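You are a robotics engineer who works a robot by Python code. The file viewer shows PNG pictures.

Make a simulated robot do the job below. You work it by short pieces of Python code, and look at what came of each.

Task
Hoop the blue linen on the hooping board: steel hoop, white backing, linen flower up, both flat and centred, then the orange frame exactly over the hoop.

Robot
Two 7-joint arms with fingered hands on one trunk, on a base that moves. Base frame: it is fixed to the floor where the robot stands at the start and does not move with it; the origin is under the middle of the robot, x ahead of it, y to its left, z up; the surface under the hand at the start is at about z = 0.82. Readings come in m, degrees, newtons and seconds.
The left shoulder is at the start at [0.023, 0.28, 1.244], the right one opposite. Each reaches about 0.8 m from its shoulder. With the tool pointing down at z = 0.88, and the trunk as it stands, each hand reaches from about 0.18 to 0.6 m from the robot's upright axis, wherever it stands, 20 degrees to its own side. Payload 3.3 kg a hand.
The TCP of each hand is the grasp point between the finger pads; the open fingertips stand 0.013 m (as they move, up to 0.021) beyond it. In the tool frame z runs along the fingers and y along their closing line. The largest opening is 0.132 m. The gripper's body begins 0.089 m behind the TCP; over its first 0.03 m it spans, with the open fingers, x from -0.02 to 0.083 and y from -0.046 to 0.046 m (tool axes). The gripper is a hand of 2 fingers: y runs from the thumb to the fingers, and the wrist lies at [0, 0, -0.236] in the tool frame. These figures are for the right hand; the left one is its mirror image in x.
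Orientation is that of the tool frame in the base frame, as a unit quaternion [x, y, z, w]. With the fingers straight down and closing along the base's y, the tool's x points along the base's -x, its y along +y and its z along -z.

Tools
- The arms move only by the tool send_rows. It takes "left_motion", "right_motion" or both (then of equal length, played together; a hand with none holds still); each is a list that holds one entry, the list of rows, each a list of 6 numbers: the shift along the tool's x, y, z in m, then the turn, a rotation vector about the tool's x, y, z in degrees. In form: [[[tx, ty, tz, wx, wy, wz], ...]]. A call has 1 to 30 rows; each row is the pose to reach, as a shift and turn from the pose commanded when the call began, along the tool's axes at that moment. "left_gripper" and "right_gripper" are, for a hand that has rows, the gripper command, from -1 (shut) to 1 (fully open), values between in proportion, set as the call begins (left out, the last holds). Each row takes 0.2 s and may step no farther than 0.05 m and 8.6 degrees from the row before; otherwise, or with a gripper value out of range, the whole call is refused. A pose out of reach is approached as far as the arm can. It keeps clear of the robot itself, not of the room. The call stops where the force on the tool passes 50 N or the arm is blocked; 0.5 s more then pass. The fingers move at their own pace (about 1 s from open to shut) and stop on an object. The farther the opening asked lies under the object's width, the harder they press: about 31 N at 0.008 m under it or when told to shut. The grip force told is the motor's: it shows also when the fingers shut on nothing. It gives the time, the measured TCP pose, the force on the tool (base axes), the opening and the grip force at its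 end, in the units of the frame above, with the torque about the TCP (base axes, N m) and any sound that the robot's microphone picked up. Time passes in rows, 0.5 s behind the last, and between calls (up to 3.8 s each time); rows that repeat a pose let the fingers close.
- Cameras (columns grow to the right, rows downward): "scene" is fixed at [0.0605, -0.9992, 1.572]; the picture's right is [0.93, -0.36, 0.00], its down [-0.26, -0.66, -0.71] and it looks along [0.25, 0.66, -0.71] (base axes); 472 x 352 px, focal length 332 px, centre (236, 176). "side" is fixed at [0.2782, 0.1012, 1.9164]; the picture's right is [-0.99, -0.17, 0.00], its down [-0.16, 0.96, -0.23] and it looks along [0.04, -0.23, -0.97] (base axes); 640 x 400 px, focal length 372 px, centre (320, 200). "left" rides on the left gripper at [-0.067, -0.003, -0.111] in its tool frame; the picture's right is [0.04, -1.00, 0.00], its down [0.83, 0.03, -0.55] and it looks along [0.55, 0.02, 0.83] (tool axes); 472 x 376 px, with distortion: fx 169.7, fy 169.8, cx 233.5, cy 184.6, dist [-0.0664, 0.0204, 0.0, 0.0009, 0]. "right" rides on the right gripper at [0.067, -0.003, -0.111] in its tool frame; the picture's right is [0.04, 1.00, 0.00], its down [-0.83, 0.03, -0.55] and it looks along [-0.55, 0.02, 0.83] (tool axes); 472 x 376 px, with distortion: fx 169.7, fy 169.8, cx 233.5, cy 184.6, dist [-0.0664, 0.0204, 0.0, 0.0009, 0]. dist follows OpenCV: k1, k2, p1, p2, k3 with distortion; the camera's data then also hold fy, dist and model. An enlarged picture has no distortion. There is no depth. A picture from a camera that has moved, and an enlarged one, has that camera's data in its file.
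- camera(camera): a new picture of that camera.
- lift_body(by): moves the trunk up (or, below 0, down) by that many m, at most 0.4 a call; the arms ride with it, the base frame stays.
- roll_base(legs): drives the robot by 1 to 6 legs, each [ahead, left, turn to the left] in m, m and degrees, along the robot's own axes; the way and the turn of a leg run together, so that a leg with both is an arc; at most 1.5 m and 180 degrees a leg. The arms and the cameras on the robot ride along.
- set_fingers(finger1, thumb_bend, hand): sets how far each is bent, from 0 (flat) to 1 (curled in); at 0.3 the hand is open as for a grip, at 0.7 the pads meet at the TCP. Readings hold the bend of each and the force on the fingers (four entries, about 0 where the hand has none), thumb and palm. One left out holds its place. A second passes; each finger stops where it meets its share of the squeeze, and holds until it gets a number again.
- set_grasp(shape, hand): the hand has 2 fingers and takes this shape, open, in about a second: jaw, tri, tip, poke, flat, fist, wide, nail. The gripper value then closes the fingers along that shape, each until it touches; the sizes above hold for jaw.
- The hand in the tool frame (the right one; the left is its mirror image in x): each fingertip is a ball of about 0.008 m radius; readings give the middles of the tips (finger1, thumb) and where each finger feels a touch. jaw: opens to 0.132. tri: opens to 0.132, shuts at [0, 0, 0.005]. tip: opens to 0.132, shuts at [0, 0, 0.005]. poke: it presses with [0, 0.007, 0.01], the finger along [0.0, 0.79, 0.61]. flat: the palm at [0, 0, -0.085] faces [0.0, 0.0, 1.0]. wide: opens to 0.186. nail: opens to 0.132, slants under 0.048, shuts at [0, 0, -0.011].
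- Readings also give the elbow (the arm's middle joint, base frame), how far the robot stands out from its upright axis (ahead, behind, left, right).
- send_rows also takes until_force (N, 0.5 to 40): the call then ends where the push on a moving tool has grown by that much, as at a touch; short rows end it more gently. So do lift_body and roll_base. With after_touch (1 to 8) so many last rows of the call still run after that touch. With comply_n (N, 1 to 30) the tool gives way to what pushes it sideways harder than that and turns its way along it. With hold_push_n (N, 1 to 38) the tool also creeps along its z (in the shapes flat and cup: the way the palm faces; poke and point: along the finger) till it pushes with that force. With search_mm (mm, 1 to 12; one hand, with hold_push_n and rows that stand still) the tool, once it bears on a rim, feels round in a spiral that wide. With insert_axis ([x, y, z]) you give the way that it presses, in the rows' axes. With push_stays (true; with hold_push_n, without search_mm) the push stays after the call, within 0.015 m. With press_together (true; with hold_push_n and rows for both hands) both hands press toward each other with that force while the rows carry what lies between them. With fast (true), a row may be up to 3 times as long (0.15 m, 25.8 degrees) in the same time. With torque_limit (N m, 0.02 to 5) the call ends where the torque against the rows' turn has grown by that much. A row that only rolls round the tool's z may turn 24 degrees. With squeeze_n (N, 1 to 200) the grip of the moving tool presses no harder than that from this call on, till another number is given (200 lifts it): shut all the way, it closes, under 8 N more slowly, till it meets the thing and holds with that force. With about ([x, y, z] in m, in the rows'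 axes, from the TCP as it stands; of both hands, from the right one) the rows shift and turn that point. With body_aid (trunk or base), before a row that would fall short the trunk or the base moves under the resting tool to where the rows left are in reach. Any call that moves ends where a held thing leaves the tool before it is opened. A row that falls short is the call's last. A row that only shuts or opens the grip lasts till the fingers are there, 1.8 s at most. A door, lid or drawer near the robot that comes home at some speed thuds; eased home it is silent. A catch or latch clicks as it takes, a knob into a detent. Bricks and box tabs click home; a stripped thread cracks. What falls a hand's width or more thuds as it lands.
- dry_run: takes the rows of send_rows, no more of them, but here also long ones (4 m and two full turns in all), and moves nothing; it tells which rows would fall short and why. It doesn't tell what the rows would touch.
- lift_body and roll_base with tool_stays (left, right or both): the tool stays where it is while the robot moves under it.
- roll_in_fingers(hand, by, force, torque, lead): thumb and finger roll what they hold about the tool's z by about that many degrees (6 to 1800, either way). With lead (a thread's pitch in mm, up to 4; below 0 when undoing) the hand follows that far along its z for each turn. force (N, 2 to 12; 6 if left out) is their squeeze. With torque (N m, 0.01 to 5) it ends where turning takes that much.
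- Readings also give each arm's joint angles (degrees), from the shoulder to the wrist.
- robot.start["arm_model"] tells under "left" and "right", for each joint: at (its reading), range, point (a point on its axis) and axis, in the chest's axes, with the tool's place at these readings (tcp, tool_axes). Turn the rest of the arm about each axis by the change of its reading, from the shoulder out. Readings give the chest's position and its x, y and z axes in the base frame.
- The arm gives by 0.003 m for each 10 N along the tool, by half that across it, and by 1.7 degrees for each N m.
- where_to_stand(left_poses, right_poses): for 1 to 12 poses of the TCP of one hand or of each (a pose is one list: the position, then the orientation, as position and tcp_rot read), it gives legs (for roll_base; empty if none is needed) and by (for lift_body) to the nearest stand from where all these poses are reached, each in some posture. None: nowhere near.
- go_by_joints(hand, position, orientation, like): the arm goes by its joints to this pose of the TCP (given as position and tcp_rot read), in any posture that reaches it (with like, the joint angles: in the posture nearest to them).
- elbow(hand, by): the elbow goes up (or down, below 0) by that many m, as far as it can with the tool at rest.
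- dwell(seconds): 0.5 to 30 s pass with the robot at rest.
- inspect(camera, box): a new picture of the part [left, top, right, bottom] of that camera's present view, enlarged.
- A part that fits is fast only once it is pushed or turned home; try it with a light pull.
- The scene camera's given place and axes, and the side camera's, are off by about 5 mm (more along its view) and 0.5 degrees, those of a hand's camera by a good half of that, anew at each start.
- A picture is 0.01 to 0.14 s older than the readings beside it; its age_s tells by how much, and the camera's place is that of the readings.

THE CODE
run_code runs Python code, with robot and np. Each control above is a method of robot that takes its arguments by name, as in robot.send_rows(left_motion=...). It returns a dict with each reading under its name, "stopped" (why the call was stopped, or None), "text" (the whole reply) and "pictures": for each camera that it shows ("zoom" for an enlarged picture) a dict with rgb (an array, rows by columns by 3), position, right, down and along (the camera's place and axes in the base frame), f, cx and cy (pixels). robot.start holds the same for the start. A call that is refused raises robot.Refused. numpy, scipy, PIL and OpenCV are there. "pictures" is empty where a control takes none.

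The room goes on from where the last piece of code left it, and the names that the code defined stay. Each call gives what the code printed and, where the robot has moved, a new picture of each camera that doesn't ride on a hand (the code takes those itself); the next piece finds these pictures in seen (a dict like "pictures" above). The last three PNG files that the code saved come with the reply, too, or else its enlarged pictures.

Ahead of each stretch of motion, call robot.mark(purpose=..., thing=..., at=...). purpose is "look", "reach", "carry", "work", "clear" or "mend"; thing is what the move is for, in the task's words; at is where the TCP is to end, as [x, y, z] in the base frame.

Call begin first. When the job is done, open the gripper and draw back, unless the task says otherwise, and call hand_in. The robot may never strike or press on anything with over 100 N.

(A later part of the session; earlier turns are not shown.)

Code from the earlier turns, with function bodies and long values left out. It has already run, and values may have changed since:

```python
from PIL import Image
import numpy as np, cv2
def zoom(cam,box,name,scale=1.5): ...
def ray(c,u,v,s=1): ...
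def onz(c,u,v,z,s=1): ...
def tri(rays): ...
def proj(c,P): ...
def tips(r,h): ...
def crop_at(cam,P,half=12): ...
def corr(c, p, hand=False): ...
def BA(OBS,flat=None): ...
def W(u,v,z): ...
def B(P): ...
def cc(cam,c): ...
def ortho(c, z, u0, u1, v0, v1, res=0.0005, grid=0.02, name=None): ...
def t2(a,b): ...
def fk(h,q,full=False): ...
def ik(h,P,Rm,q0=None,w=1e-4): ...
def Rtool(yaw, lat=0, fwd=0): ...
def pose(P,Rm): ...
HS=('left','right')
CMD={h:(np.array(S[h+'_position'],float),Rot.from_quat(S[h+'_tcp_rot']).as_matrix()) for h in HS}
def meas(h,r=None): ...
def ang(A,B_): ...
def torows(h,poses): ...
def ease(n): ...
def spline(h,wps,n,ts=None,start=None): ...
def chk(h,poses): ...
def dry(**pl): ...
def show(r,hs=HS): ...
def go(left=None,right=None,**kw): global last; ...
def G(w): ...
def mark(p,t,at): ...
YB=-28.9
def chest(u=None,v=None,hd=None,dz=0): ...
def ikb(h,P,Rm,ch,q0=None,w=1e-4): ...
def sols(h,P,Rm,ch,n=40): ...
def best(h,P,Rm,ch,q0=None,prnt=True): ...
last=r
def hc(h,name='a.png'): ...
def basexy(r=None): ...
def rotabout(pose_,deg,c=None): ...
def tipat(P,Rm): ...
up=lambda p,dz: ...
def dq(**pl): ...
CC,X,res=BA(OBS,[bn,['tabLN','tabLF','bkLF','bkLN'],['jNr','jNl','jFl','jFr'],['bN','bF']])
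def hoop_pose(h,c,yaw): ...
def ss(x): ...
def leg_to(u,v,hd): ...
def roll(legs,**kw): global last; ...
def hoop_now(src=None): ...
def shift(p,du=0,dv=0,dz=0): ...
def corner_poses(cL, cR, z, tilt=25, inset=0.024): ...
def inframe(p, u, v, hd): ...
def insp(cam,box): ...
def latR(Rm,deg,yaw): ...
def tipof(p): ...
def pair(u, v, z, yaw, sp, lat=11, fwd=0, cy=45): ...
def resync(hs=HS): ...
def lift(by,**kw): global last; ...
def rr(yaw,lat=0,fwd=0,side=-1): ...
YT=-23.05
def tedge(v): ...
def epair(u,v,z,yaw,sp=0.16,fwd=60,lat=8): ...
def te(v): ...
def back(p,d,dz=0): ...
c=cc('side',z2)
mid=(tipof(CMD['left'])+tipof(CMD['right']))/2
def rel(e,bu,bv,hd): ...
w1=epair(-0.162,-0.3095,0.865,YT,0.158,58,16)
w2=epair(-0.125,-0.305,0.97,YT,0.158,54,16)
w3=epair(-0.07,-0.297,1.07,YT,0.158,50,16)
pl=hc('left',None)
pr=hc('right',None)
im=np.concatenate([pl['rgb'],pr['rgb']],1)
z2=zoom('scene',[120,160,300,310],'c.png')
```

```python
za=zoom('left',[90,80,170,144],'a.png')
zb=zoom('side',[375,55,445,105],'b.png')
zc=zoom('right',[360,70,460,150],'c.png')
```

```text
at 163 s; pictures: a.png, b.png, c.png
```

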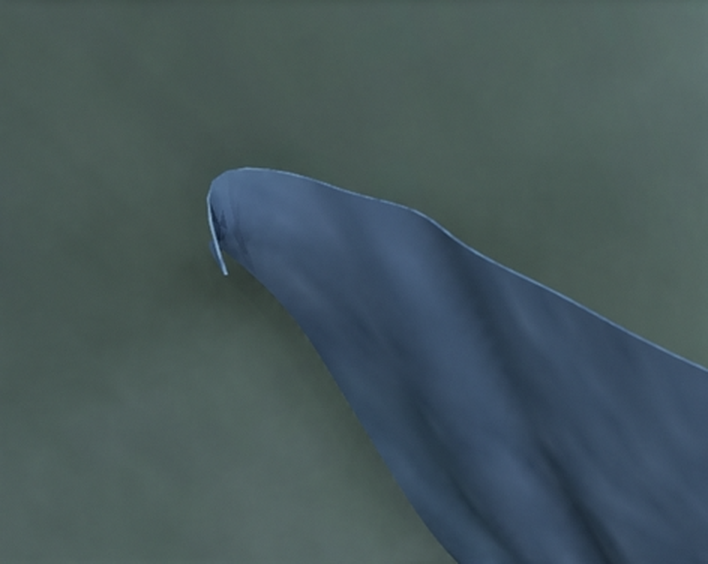

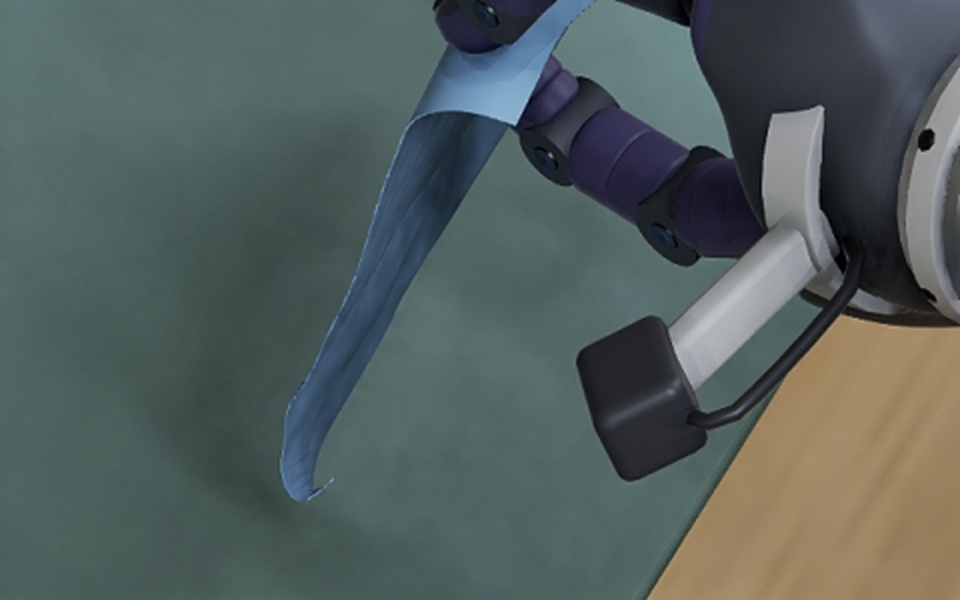

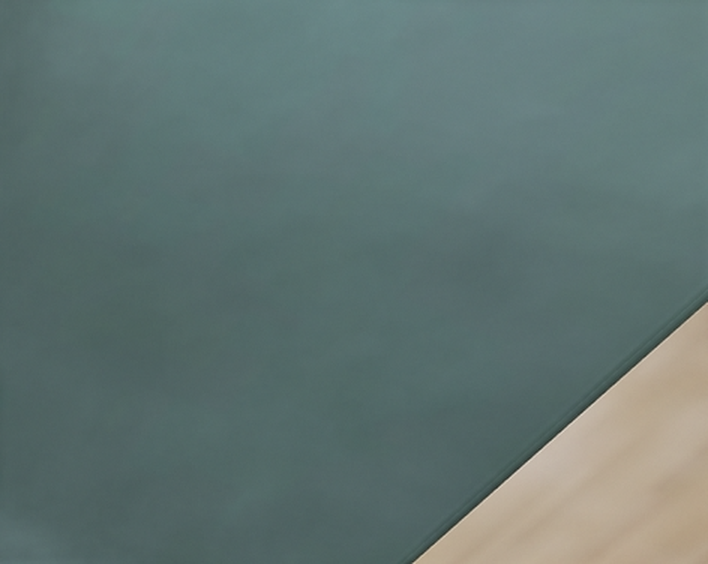

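```python
print(CC.keys())
ca=cc('left',za) if 'left' in CC else za; cb=cc('side',zb)
for n,a,b in [('tip',(226,274),(333,479)),('bend1',(209,192),(305,501)),('bend2',(245,168),(284,480)),('kink',(415,210),(288,405))]:
    p,e=tri([ray(ca,*a,1.5),ray(cb,*b,1.5)]);print(n,B(p),e)
zs=zoom('scene',[175,230,235,310],'a.png')
zr=zoom('right',[300,70,390,142],'b.png')
```

```text
dict_keys(['side', 'scene', 'right', 'left'])
tip [-0.0896 -0.2173  0.888 ] [0.0006, 0.0006]
bend1 [-0.0885 -0.2048  0.8934] [0.0006, 0.0006]
bend2 [-0.0831 -0.2022  0.8989] [0.002, 0.002]
kink [-0.0764 -0.2019  0.9299] [0.001, 0.001]
at 163 s; pictures: a.png, b.png
```

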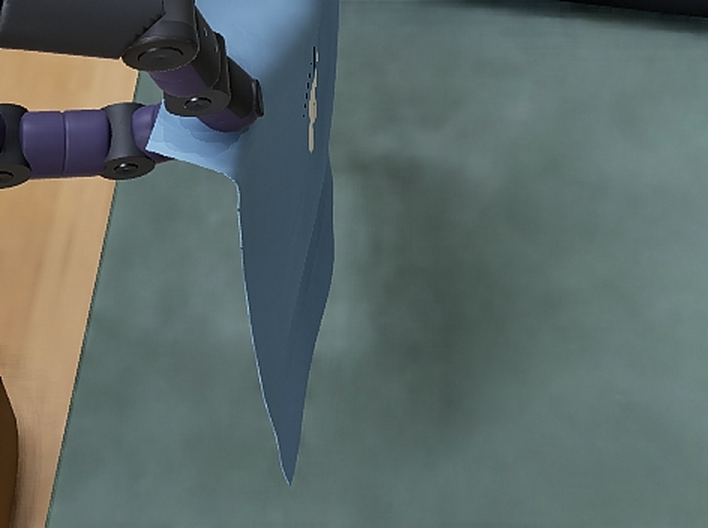

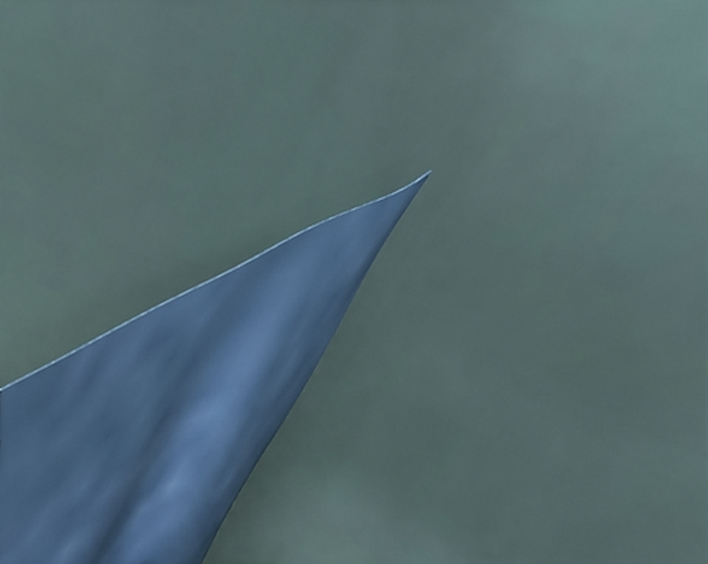

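```python
def ep(u,z,f,v=0.002,yaw=YB-1.0,lat=16): return epair(u+0.004,v,z+0.004,yaw,0.158,f,lat)
path=[(0.150,1.045,50),(0.142,1.014,50),(0.11,1.0,49),(0.08,0.975,48),(0.03,0.93,46),(-0.015,0.888,43),(-0.035,0.872,42),(-0.083,0.868,42),(-0.125,0.872,42),(-0.14,0.93,42)]
for bu,bv in [(-0.53,0.0),(-0.55,0.03),(-0.57,0.05),(-0.59,0.03)]:
    ws=[rel(ep(*p),bu,bv,YB) for p in path]
    print(bu,bv,dq(**{h:[w[h] for w in ws] for h in HS}))
    ch=chest(bu,bv,YB,-0.09)
    for p in (path[0],path[-3],path[-2]):
        e=ep(*p)
        for h in HS: print('  ',p,h,best(h,*e[h],ch,q0=last[h+'_joint angles']))
```

```text
-0.53 0.0 every row is in reach
   (0.15, 1.045, 50) left [101  10 -87  55 -51 -14 -57] e=0mm m=32 el=[0.3  0.3  0.06]
   (0.15, 1.045, 50) right [105  10 -96  58 -49 -12 -49] e=0mm m=32 el=[ 0.3  -0.3   0.08]
   (-0.083, 0.868, 42) left [  93   21 -105  120  -59  -47   -8] e=0mm m=24 el=[0.3  0.36 0.01]
   (-0.083, 0.868, 42) right [  99   18 -112  121  -58  -46    0] e=0mm m=23 el=[ 0.3  -0.34  0.04]
   (-0.125, 0.872, 42) left [ 103   13 -115  129  -64  -49   15] e=0mm m=14 el=[0.3  0.32 0.05]
   (-0.125, 0.872, 42) right [ 107    9 -120  130  -63  -48   23] e=0mm m=13 el=[ 0.3  -0.3   0.07]
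-0.55 0.03 every row is in reach
   (0.15, 1.045, 50) left [101  -2 -88  35 -49  -9 -64] e=0mm m=21 el=[0.3  0.24 0.06]
   (0.15, 1.045, 50) right [103  11 -93  51 -49  -9 -57] e=0mm m=33 el=[ 0.3  -0.31  0.07]
   (-0.083, 0.868, 42) left [  91   16 -102  111  -59  -45  -12] e=0mm m=24 el=[0.3  0.34 0.  ]
   (-0.083, 0.868, 42) right [  97   27 -110  119  -51  -44  -13] e=0mm m=24 el=[ 0.29 -0.39  0.02]
   (-0.125, 0.872, 42) left [ 100   10 -111  121  -63  -46    9] e=0mm m=20 el=[0.3  0.31 0.04]
   (-0.125, 0.872, 42) right [ 103   22 -116  129  -57  -48    5] e=0mm m=14 el=[ 0.29 -0.36  0.05]
-0.57 0.05 every row is in reach
   (0.15, 1.045, 50) left [  87  -14  -17   20  -24  -50 -139] e=0mm m=9 el=[0.3  0.2  0.01]
   (0.15, 1.045, 50) right [ 105    9 -102   42  -44    1  -56] e=0mm m=31 el=[ 0.3  -0.29  0.07]
   (-0.083, 0.868, 42) left [  90   13 -100  103  -57  -43  -17] e=0mm m=26 el=[ 0.31  0.32 -0.  ]
   (-0.083, 0.868, 42) right [  96   32 -110  116  -46  -41  -23] e=0mm m=27 el=[ 0.28 -0.41  0.02]
   (-0.125, 0.872, 42) left [  97    9 -108  113  -62  -44    2] e=0mm m=22 el=[0.31 0.3  0.03]
   (-0.125, 0.872, 42) right [  98   31 -111  127  -54  -47  -10] e=0mm m=17 el=[ 0.28 -0.41  0.03]
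-0.59 0.03 every row is in reach
   (0.15, 1.045, 50) left [  89  -17    3   12   -2  -48 -171] e=5mm m=1 el=[0.3  0.2  0.03]
   (0.15, 1.045, 50) right [ 105   -5 -126   24  -33   20  -42] e=0mm m=18 el=[ 0.3  -0.23  0.06]
   (-0.083, 0.868, 42) left [ 89  18 -99 101 -53 -41 -25] e=0mm m=30 el=[ 0.3   0.34 -0.01]
   (-0.083, 0.868, 42) right [  95   28 -108  110  -46  -39  -24] e=0mm m=34 el=[ 0.29 -0.39  0.02]
   (-0.125, 0.872, 42) left [  93   16 -104  112  -59  -44   -9] e=0mm m=25 el=[0.3  0.33 0.01]
   (-0.125, 0.872, 42) right [  98   27 -111  120  -52  -44  -12] e=0mm m=23 el=[ 0.29 -0.39  0.03]
at 163 s; pictures: scene, side
```

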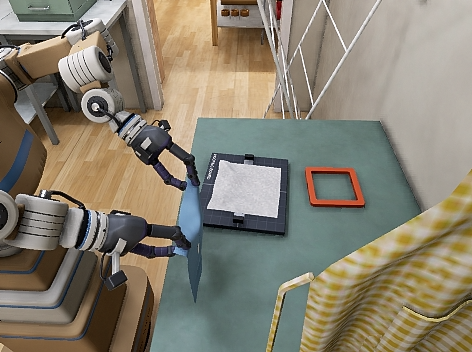

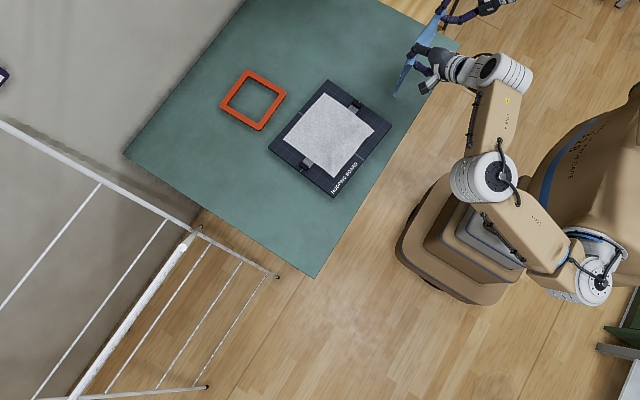

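```python
eA=ep(0.146,1.03,50)
mark('carry','blue linen',eA['left'][0])
r=roll([leg_to(-0.535,0.0,YB)])
resync()
for h in HS: print(h,B(CMD[h][0]),B(meas(h)[0]))
w1=ep(0.125,1.055,50,v=-0.02)
pl={h:spline(h,[w1[h],eA[h]],9) for h in HS}
t=dq(**pl);print(t)
print([round(np.linalg.norm(tipof(a)-tipof(b)),4) for a,b in zip(pl['left'],pl['right'])])
if r['stopped'] is None and t.startswith('every'):
    r=go(**pl)
    pl=hc('left',None);pr=hc('right',None)
    im=np.concatenate([pl['rgb'],pr['rgb']],1);Image.fromarray(im).resize((1888,752),Image.LANCZOS).save('a.png')
    z2=zoom('scene',[190,110,350,240],'c.png')
```

```text
base [ -0.3663  -0.2465 -23.2   ] -> [ -0.1402  -0.0968 -29.1   ] [-0.5329  0.0047]
t 165.5 stopped: None
  left uvz [ 0.0372 -0.0366  1.0741] err [-4.7  2.5  1. ] 0.3deg F [0.5, 0.2, 0.2] T [-0.01, 0.02, -0.01] w 0.0001 gf 14.0 ff [0.0, 0.0, 0.0, 0.1, 0.0, 0.0]
     tips [[0.0315, -0.0383, 1.0603], [0.04, -0.0373, 1.0713]] tool [[0.0004, 0.0143, 0.0047], [-0.0004, 0.0004, 0.004]] q [111.3, -2.0, -87.7, 75.9, -67.7, -26.3, -22.3] elbow [-0.2321  0.2492  1.2502]
  right uvz [ 0.0394 -0.1957  1.0746] err [-1.9  2.7  1.5] 0.4deg F [0.3, 0.3, 0.4] T [0.01, -0.01, 0.02] w 0.0025 gf 13.8 ff [0.0, 0.1, 0.0, 0.0, 0.0, 0.0]
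     tips [[0.0338, -0.1949, 1.0625], [0.0441, -0.1944, 1.0735]] tool [[0.0001, 0.0129, 0.0035], [-0.0001, -0.0021, 0.0045]] q [121.6, 41.7, -104.6, 106.1, -51.7, -14.4, -33.3] elbow [-0.2973 -0.4489  1.2665]
left [ 0.0379 -0.0359  1.0743] [ 0.0372 -0.0366  1.0741]
right [ 0.0393 -0.1956  1.0731] [ 0.0394 -0.1957  1.0746]
every row is in reach
[np.float64(0.157), np.float64(0.1569), np.float64(0.157), np.float64(0.157), np.float64(0.1572), np.float64(0.1574), np.float64(0.1577), np.float64(0.1579), np.float64(0.158)]
t 168.8 stopped: None
  left uvz [0.1477 0.084  1.0374] err [0.8 1.4 0.3] 0.6deg F [-0.3, -0.1, 0.6] T [0.0, 0.01, -0.02] w 0.0001 gf 14.0 ff [0.0, 0.1, 0.1, 0.1, 0.0, 0.0]
     tips [[0.142, 0.0824, 1.0236], [0.1505, 0.0833, 1.0346]] tool [[0.0004, 0.0143, 0.0047], [-0.0004, 0.0004, 0.004]] q [104.1, 12.1, -93.7, 62.2, -48.0, -14.7, -50.7] elbow [-0.2192  0.3156  1.2108]
  right uvz [ 0.1443 -0.0784  1.0362] err [-0.6  0.2 -0.9] 0.4deg F [-0.8, 0.2, 0.3] T [0.01, 0.01, -0.01] w 0.0025 gf 14.1 ff [0.1, 0.0, 0.0, 0.1, 0.0, 0.0]
     tips [[0.1399, -0.0776, 1.0244], [0.149, -0.0772, 1.035]] tool [[0.0004, 0.0119, 0.0043], [-0.0001, -0.0021, 0.0045]] q [109.9, 10.9, -105.9, 64.9, -43.9, -10.1, -40.4] elbow [-0.2255 -0.3067  1.2365]
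   ["left joints allow a turn about the tool's z of: [160.0, -340.0]", "right joints allow a turn about the tool's z of: [340.0, -160.0]"]
at 169 s; pictures: scene, side, a.png, c.png
```

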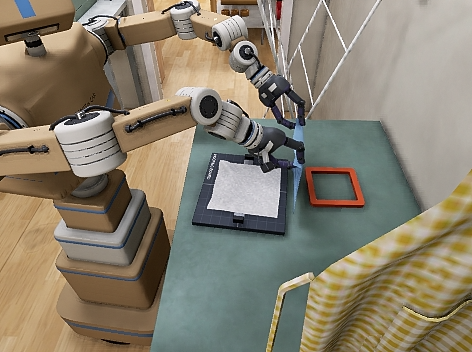

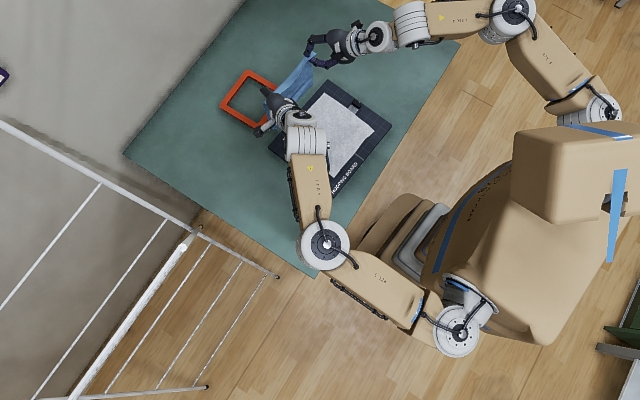

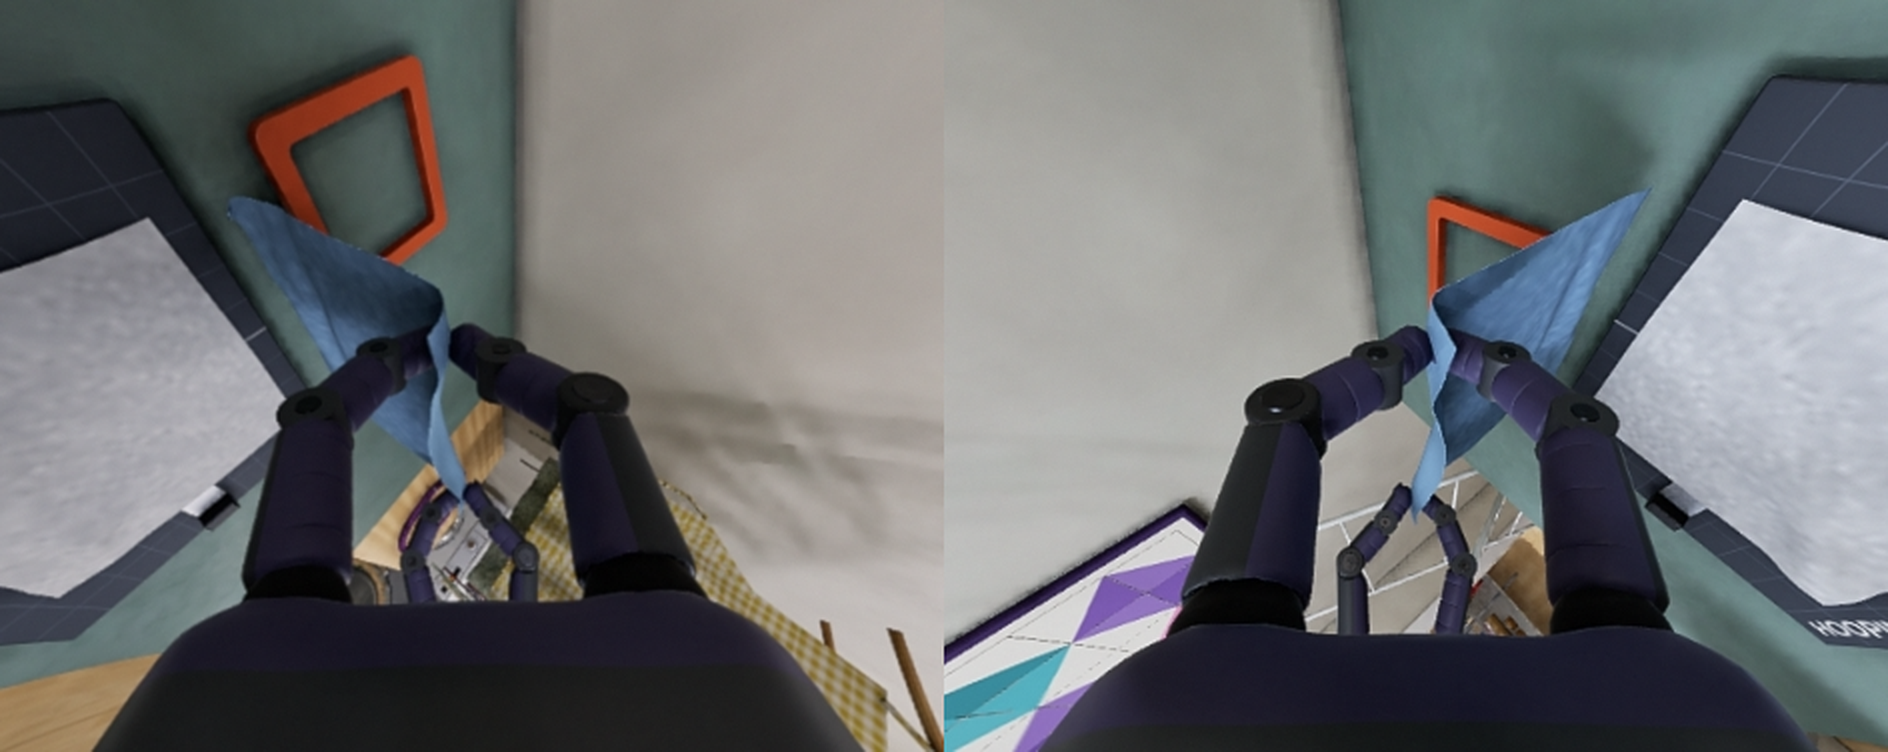

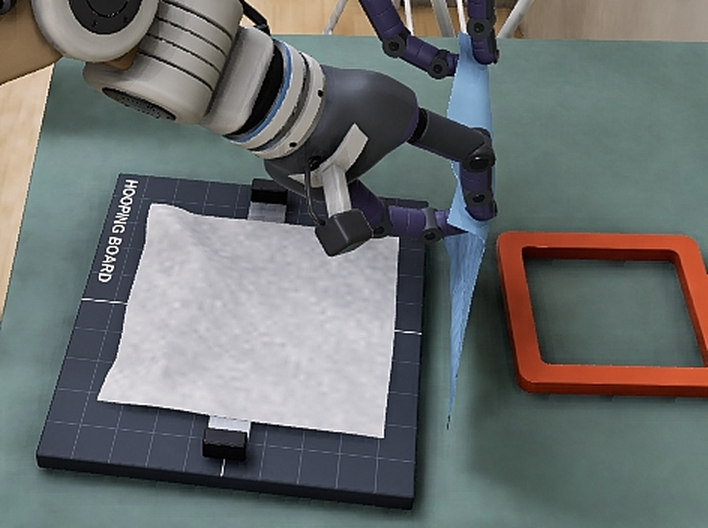

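```python
zr=zoom('right',[300,70,390,142],'b.png')
zb=zoom('side',[255,45,335,125],'a.png')
za=zoom('left',[90,80,170,144],'c.png')
p,e=tri([ray(cc('scene',z2),447,429,1.5),ray(cc('right',pr),707,188,2)]);print(B(p),e)
```

```text
[ 0.1472 -0.0986  0.8517] [0.0013, 0.0013]
at 169 s; pictures: b.png, a.png, c.png
```

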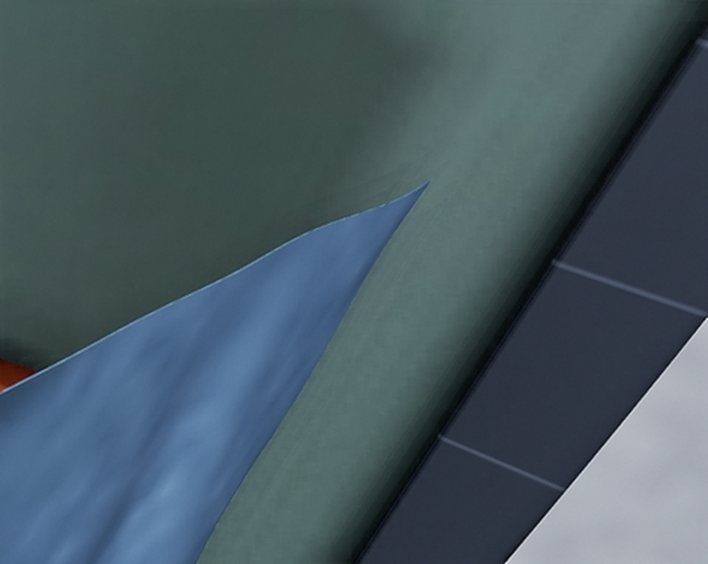

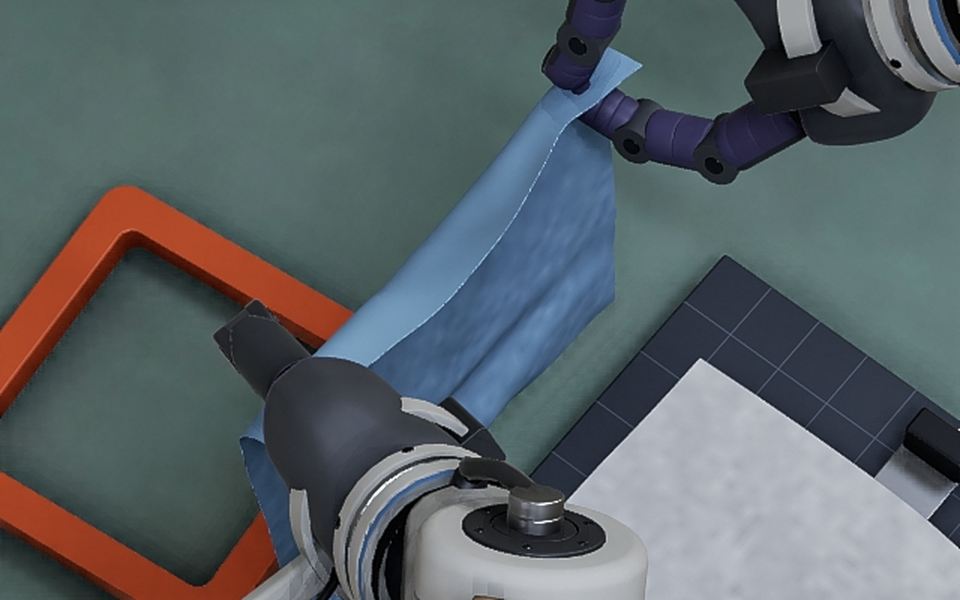

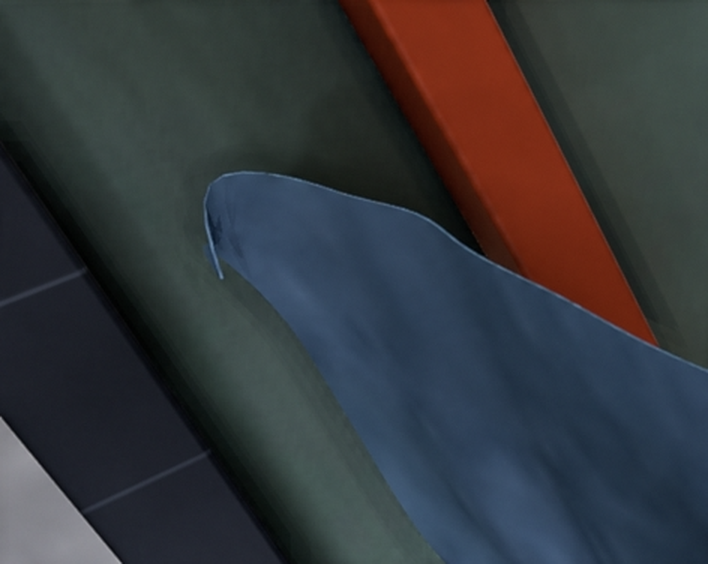

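```python
path=[(0.145,1.010,50),(0.125,1.002,50),(0.10,0.989,49),(0.06,0.956,47),(0.02,0.92,45),(-0.022,0.882,43)]
ws=[ep(*p,v=0.001) for p in path]
pl={h:spline(h,[w[h] for w in ws],18,ts=[0.14,0.24,0.36,0.56,0.78,1.0]) for h in HS}
t=dq(**pl);print(t)
mark('carry','blue linen',ep(-0.083,0.868,42)['left'][0])
if t.startswith('every'):
    r=go(**pl)
    pl=hc('left',None);pr=hc('right',None)
    im=np.concatenate([pl['rgb'],pr['rgb']],1);Image.fromarray(im).resize((1888,752),Image.LANCZOS).save('a.png')
    z2=zoom('scene',[190,145,310,240],'c.png')
    zb=zoom('side',[250,65,390,185],'b.png')
```

```text
every row is in reach
t 173.2 stopped: None
  left uvz [-0.0195  0.0817  0.8884] err [ 0.5  0.  -1.1] 0.4deg F [-0.5, -0.3, 0.7] T [0.04, 0.0, -0.01] w 0.0001 gf 13.6 ff [0.0, 0.1, 0.1, 0.0, 0.0, 0.0]
     tips [[-0.0269, 0.08, 0.8754], [-0.0171, 0.0809, 0.8852]] tool [[0.0004, 0.0143, 0.0047], [-0.0004, 0.0004, 0.004]] q [90.0, 23.8, -97.4, 106.9, -53.5, -41.9, -26.4] elbow [-0.2298  0.3763  1.1442]
  right uvz [-0.0231 -0.0794  0.8897] err [-0.4  0.2  0.2] 0.3deg F [0.0, 0.3, 0.3] T [-0.03, -0.03, -0.02] w 0.0014 gf 13.8 ff [0.0, 0.0, 0.0, 0.1, 0.0, 0.1]
     tips [[-0.0289, -0.0785, 0.8785], [-0.0207, -0.0774, 0.8874]] tool [[0.0004, 0.0119, 0.0043], [-0.001, -0.0002, 0.0037]] q [99.3, 21.2, -109.9, 109.0, -48.2, -39.6, -17.3] elbow [-0.226 -0.358  1.182]
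   ["left joints allow a turn about the tool's z of: [170.0, -230.0]", "right joints allow a turn about the tool's z of: [220.0, -170.0]"]
at 173 s; pictures: scene, side, a.png, c.png, b.png
```

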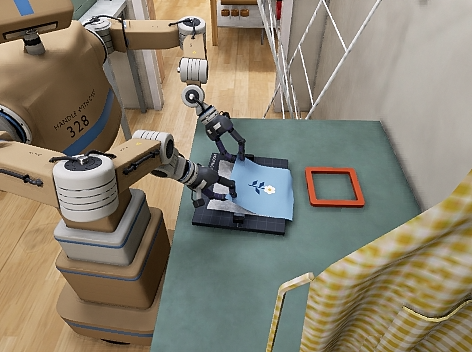

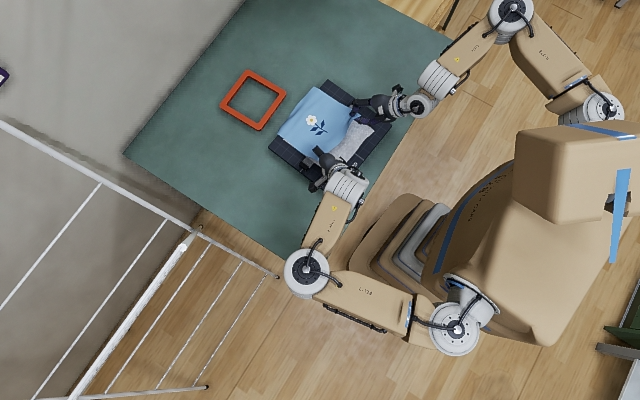

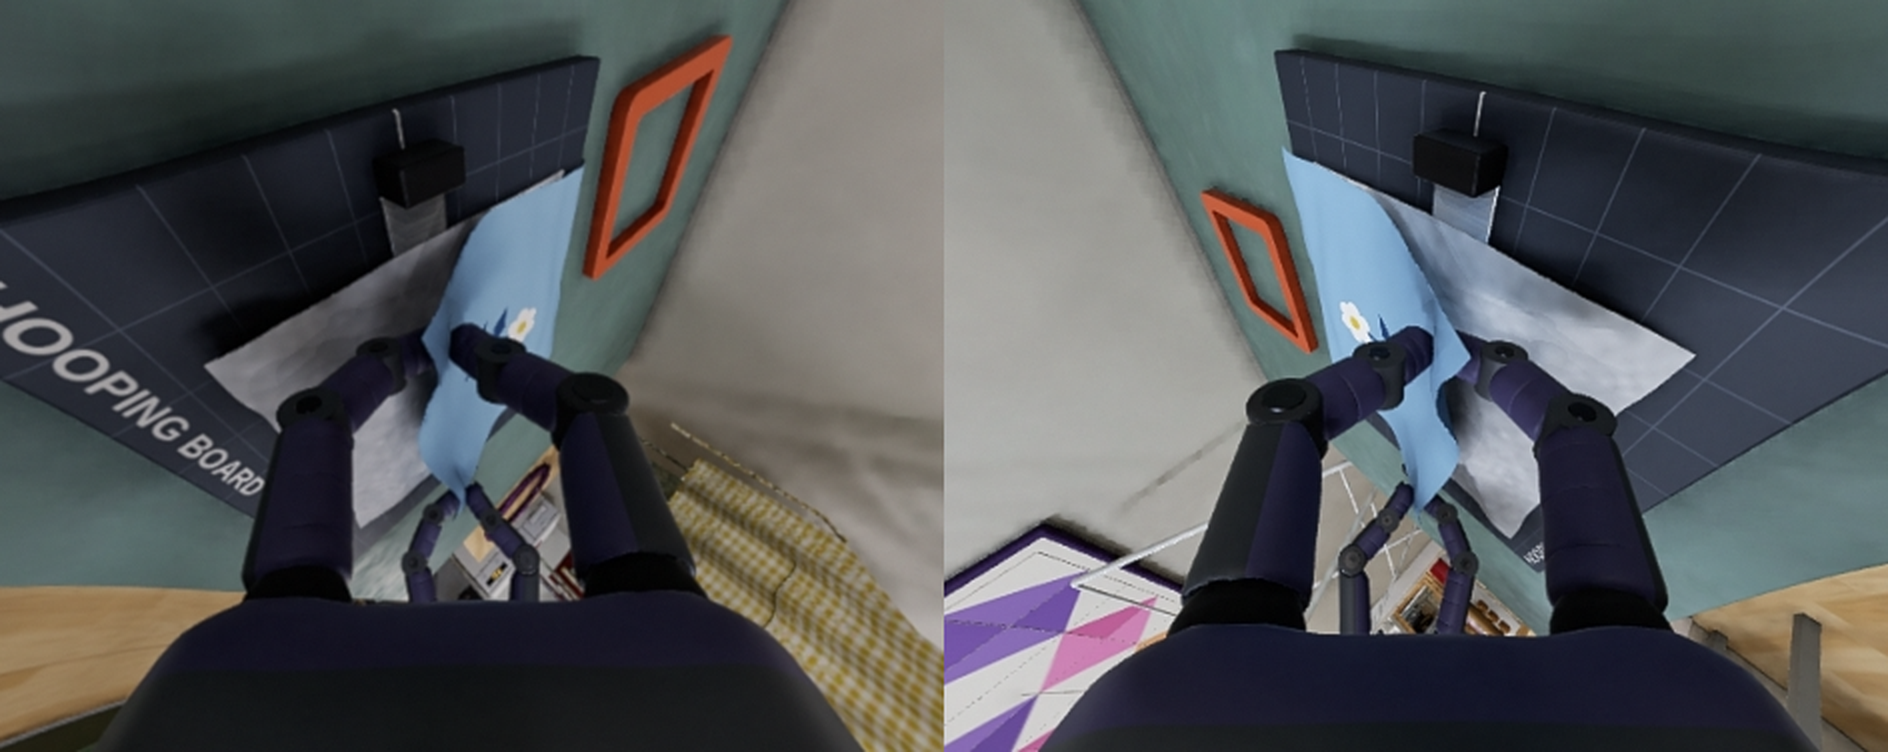

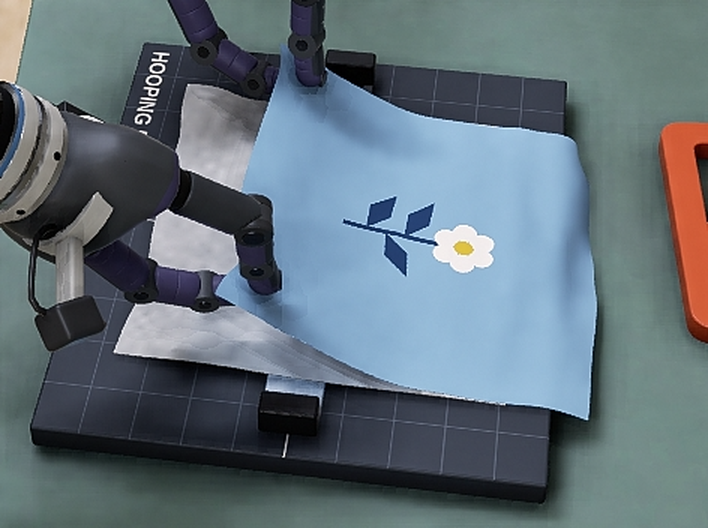

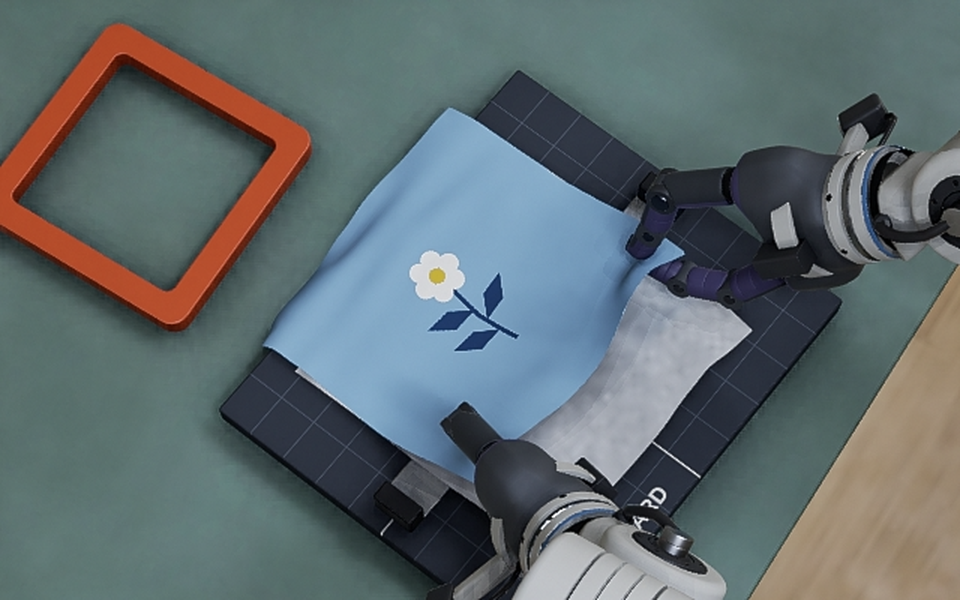

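```python
o1=ortho(cc('side',zb),0.843,-0.14,0.17,-0.155,0.155,res=0.0004)
ws=[ep(-0.036,0.873,42,v=0.001),ep(-0.053,0.869,42,v=0.001)]
pl={h:spline(h,[w[h] for w in ws],8) for h in HS}
t=dq(**pl);print(t)
if t.startswith('every'):
    r=go(**pl)
    zb2=zoom('side',[250,65,390,185],None or 'b.png')
    o2=ortho(cc('side',zb2),0.843,-0.14,0.17,-0.155,0.155,res=0.0004,name='b.png')
    Image.fromarray(np.concatenate([o1,np.array(Image.open('b.png'))],1)).save('b.png')
    za=zoom('left',[250,55,330,119],'a.png')
    z2=zoom('scene',[190,145,310,240],'c.png')
```

```text
every row is in reach
t 175.1 stopped: None
  left uvz [-0.0514  0.0823  0.875 ] err [-0.   1.1 -1.6] 0.5deg F [1.1, -1.2, 0.5] T [0.02, 0.01, -0.01] w 0.0001 gf 13.5 ff [0.1, 0.0, 0.1, 0.1, 0.1, 0.1]
     tips [[-0.059, 0.0807, 0.8621], [-0.049, 0.0816, 0.8718]] tool [[0.0004, 0.0143, 0.0047], [-0.0004, 0.0004, 0.004]] q [88.5, 23.7, -98.0, 112.8, -57.2, -46.0, -20.2] elbow [-0.2299  0.3749  1.1362]
  right uvz [-0.0539 -0.0817  0.8759] err [-1.4 -2.  -0.7] 0.5deg F [0.1, 0.1, 0.6] T [0.0, -0.01, 0.02] w 0.0014 gf 13.9 ff [0.0, 0.1, 0.0, 0.0, 0.1, 0.1]
     tips [[-0.0599, -0.0809, 0.8648], [-0.0515, -0.0798, 0.8736]] tool [[0.0004, 0.0119, 0.0043], [-0.001, -0.0002, 0.0037]] q [98.0, 20.9, -110.2, 114.5, -51.9, -43.5, -11.4] elbow [-0.227  -0.3545  1.1778]
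   ["left joints allow a turn about the tool's z of: [170.0, -210.0]", "right joints allow a turn about the tool's z of: [200.0, -180.0]"]
at 175 s; pictures: scene, side, b.png, a.png, c.png
```

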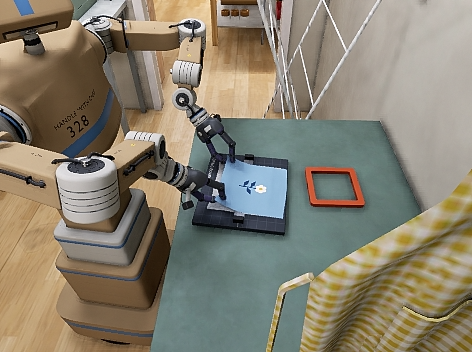

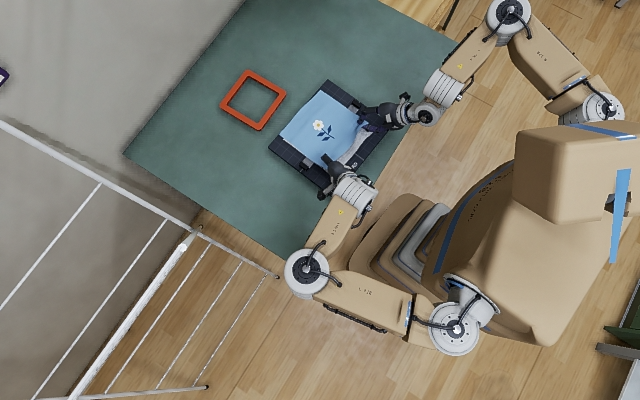

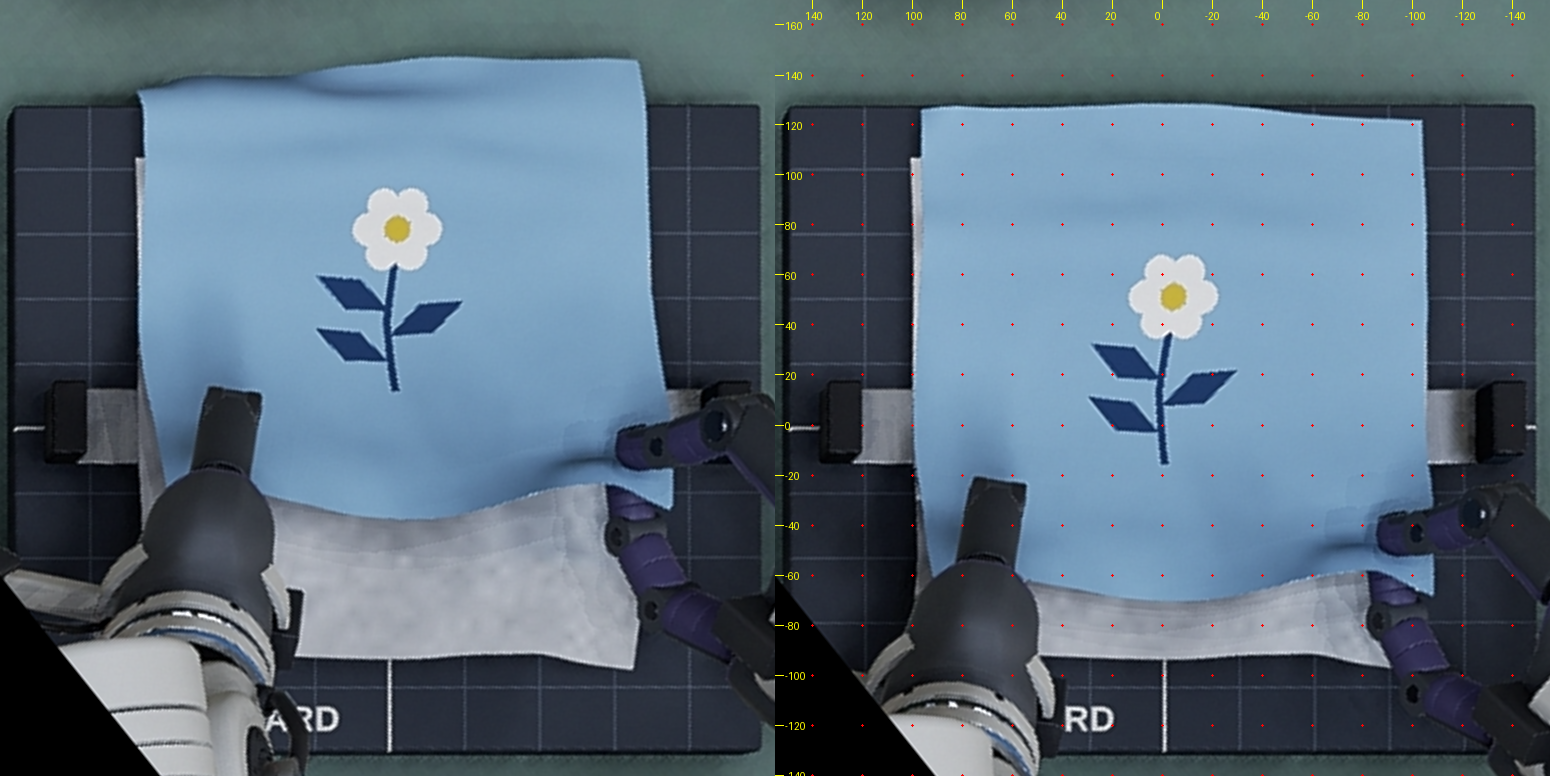

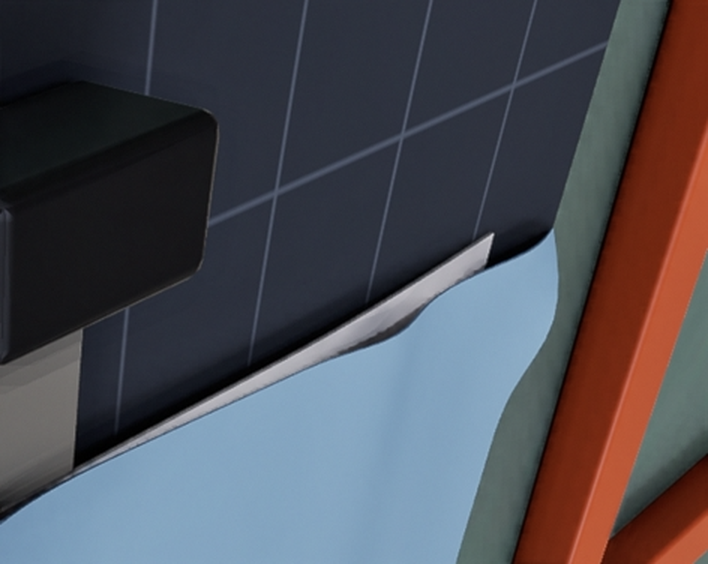

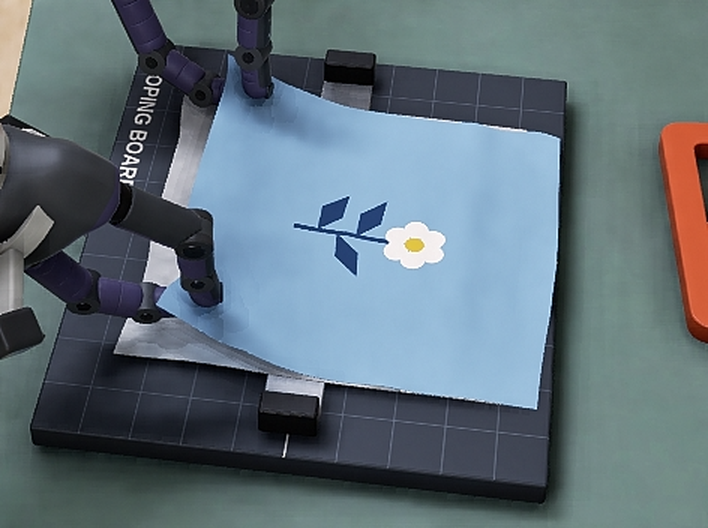

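```python
ws=[ep(-0.079,0.868,42,v=0.005)]
pl={h:spline(h,[w[h] for w in ws],7) for h in HS}
t=dq(**pl);print(t)
if t.startswith('every'):
    r=go(**pl)
    zb2=zoom('side',[270,80,390,185],'b.png')
    o2=ortho(cc('side',zb2),0.844,-0.14,0.14,-0.155,0.155,res=0.00033,name='b.png')
    pl=hc('left',None);pr=hc('right',None)
    im=np.concatenate([pl['rgb'],pr['rgb']],1);Image.fromarray(im).resize((1888,752),Image.LANCZOS).save('a.png')
    z2=zoom('scene',[190,145,310,240],'c.png')
```

```text
every row is in reach
t 176.8 stopped: None
  left uvz [-0.077   0.0854  0.874 ] err [-0.1  0.1 -1.6] 0.5deg F [-0.3, 0.7, -0.4] T [-0.02, 0.0, -0.05] w 0.0001 gf 13.9 ff [0.0, 0.0, 0.0, 0.1, 0.0, 0.0]
     tips [[-0.0846, 0.0838, 0.8611], [-0.0746, 0.0847, 0.8708]] tool [[0.0004, 0.0143, 0.0047], [-0.0004, 0.0004, 0.004]] q [88.5, 23.5, -98.3, 119.0, -62.9, -49.3, -12.0] elbow [-0.2304  0.3734  1.139 ]
  right uvz [-0.0794 -0.0773  0.8748] err [-0.8 -1.9 -0.8] 0.4deg F [0.3, -0.3, -0.4] T [0.03, 0.04, 0.02] w 0.0014 gf 13.5 ff [0.0, 0.0, 0.0, 0.0, 0.1, 0.1]
     tips [[-0.0854, -0.0765, 0.8637], [-0.077, -0.0754, 0.8725]] tool [[0.0004, 0.0119, 0.0043], [-0.001, -0.0002, 0.0037]] q [98.1, 18.7, -110.0, 119.7, -58.1, -46.9, -2.4] elbow [-0.2221 -0.346   1.1792]
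   ["left joints allow a turn about the tool's z of: [180.0, -190.0]", "right joints allow a turn about the tool's z of: [180.0, -180.0]"]
at 177 s; pictures: scene, side, b.png, a.png, c.png
```

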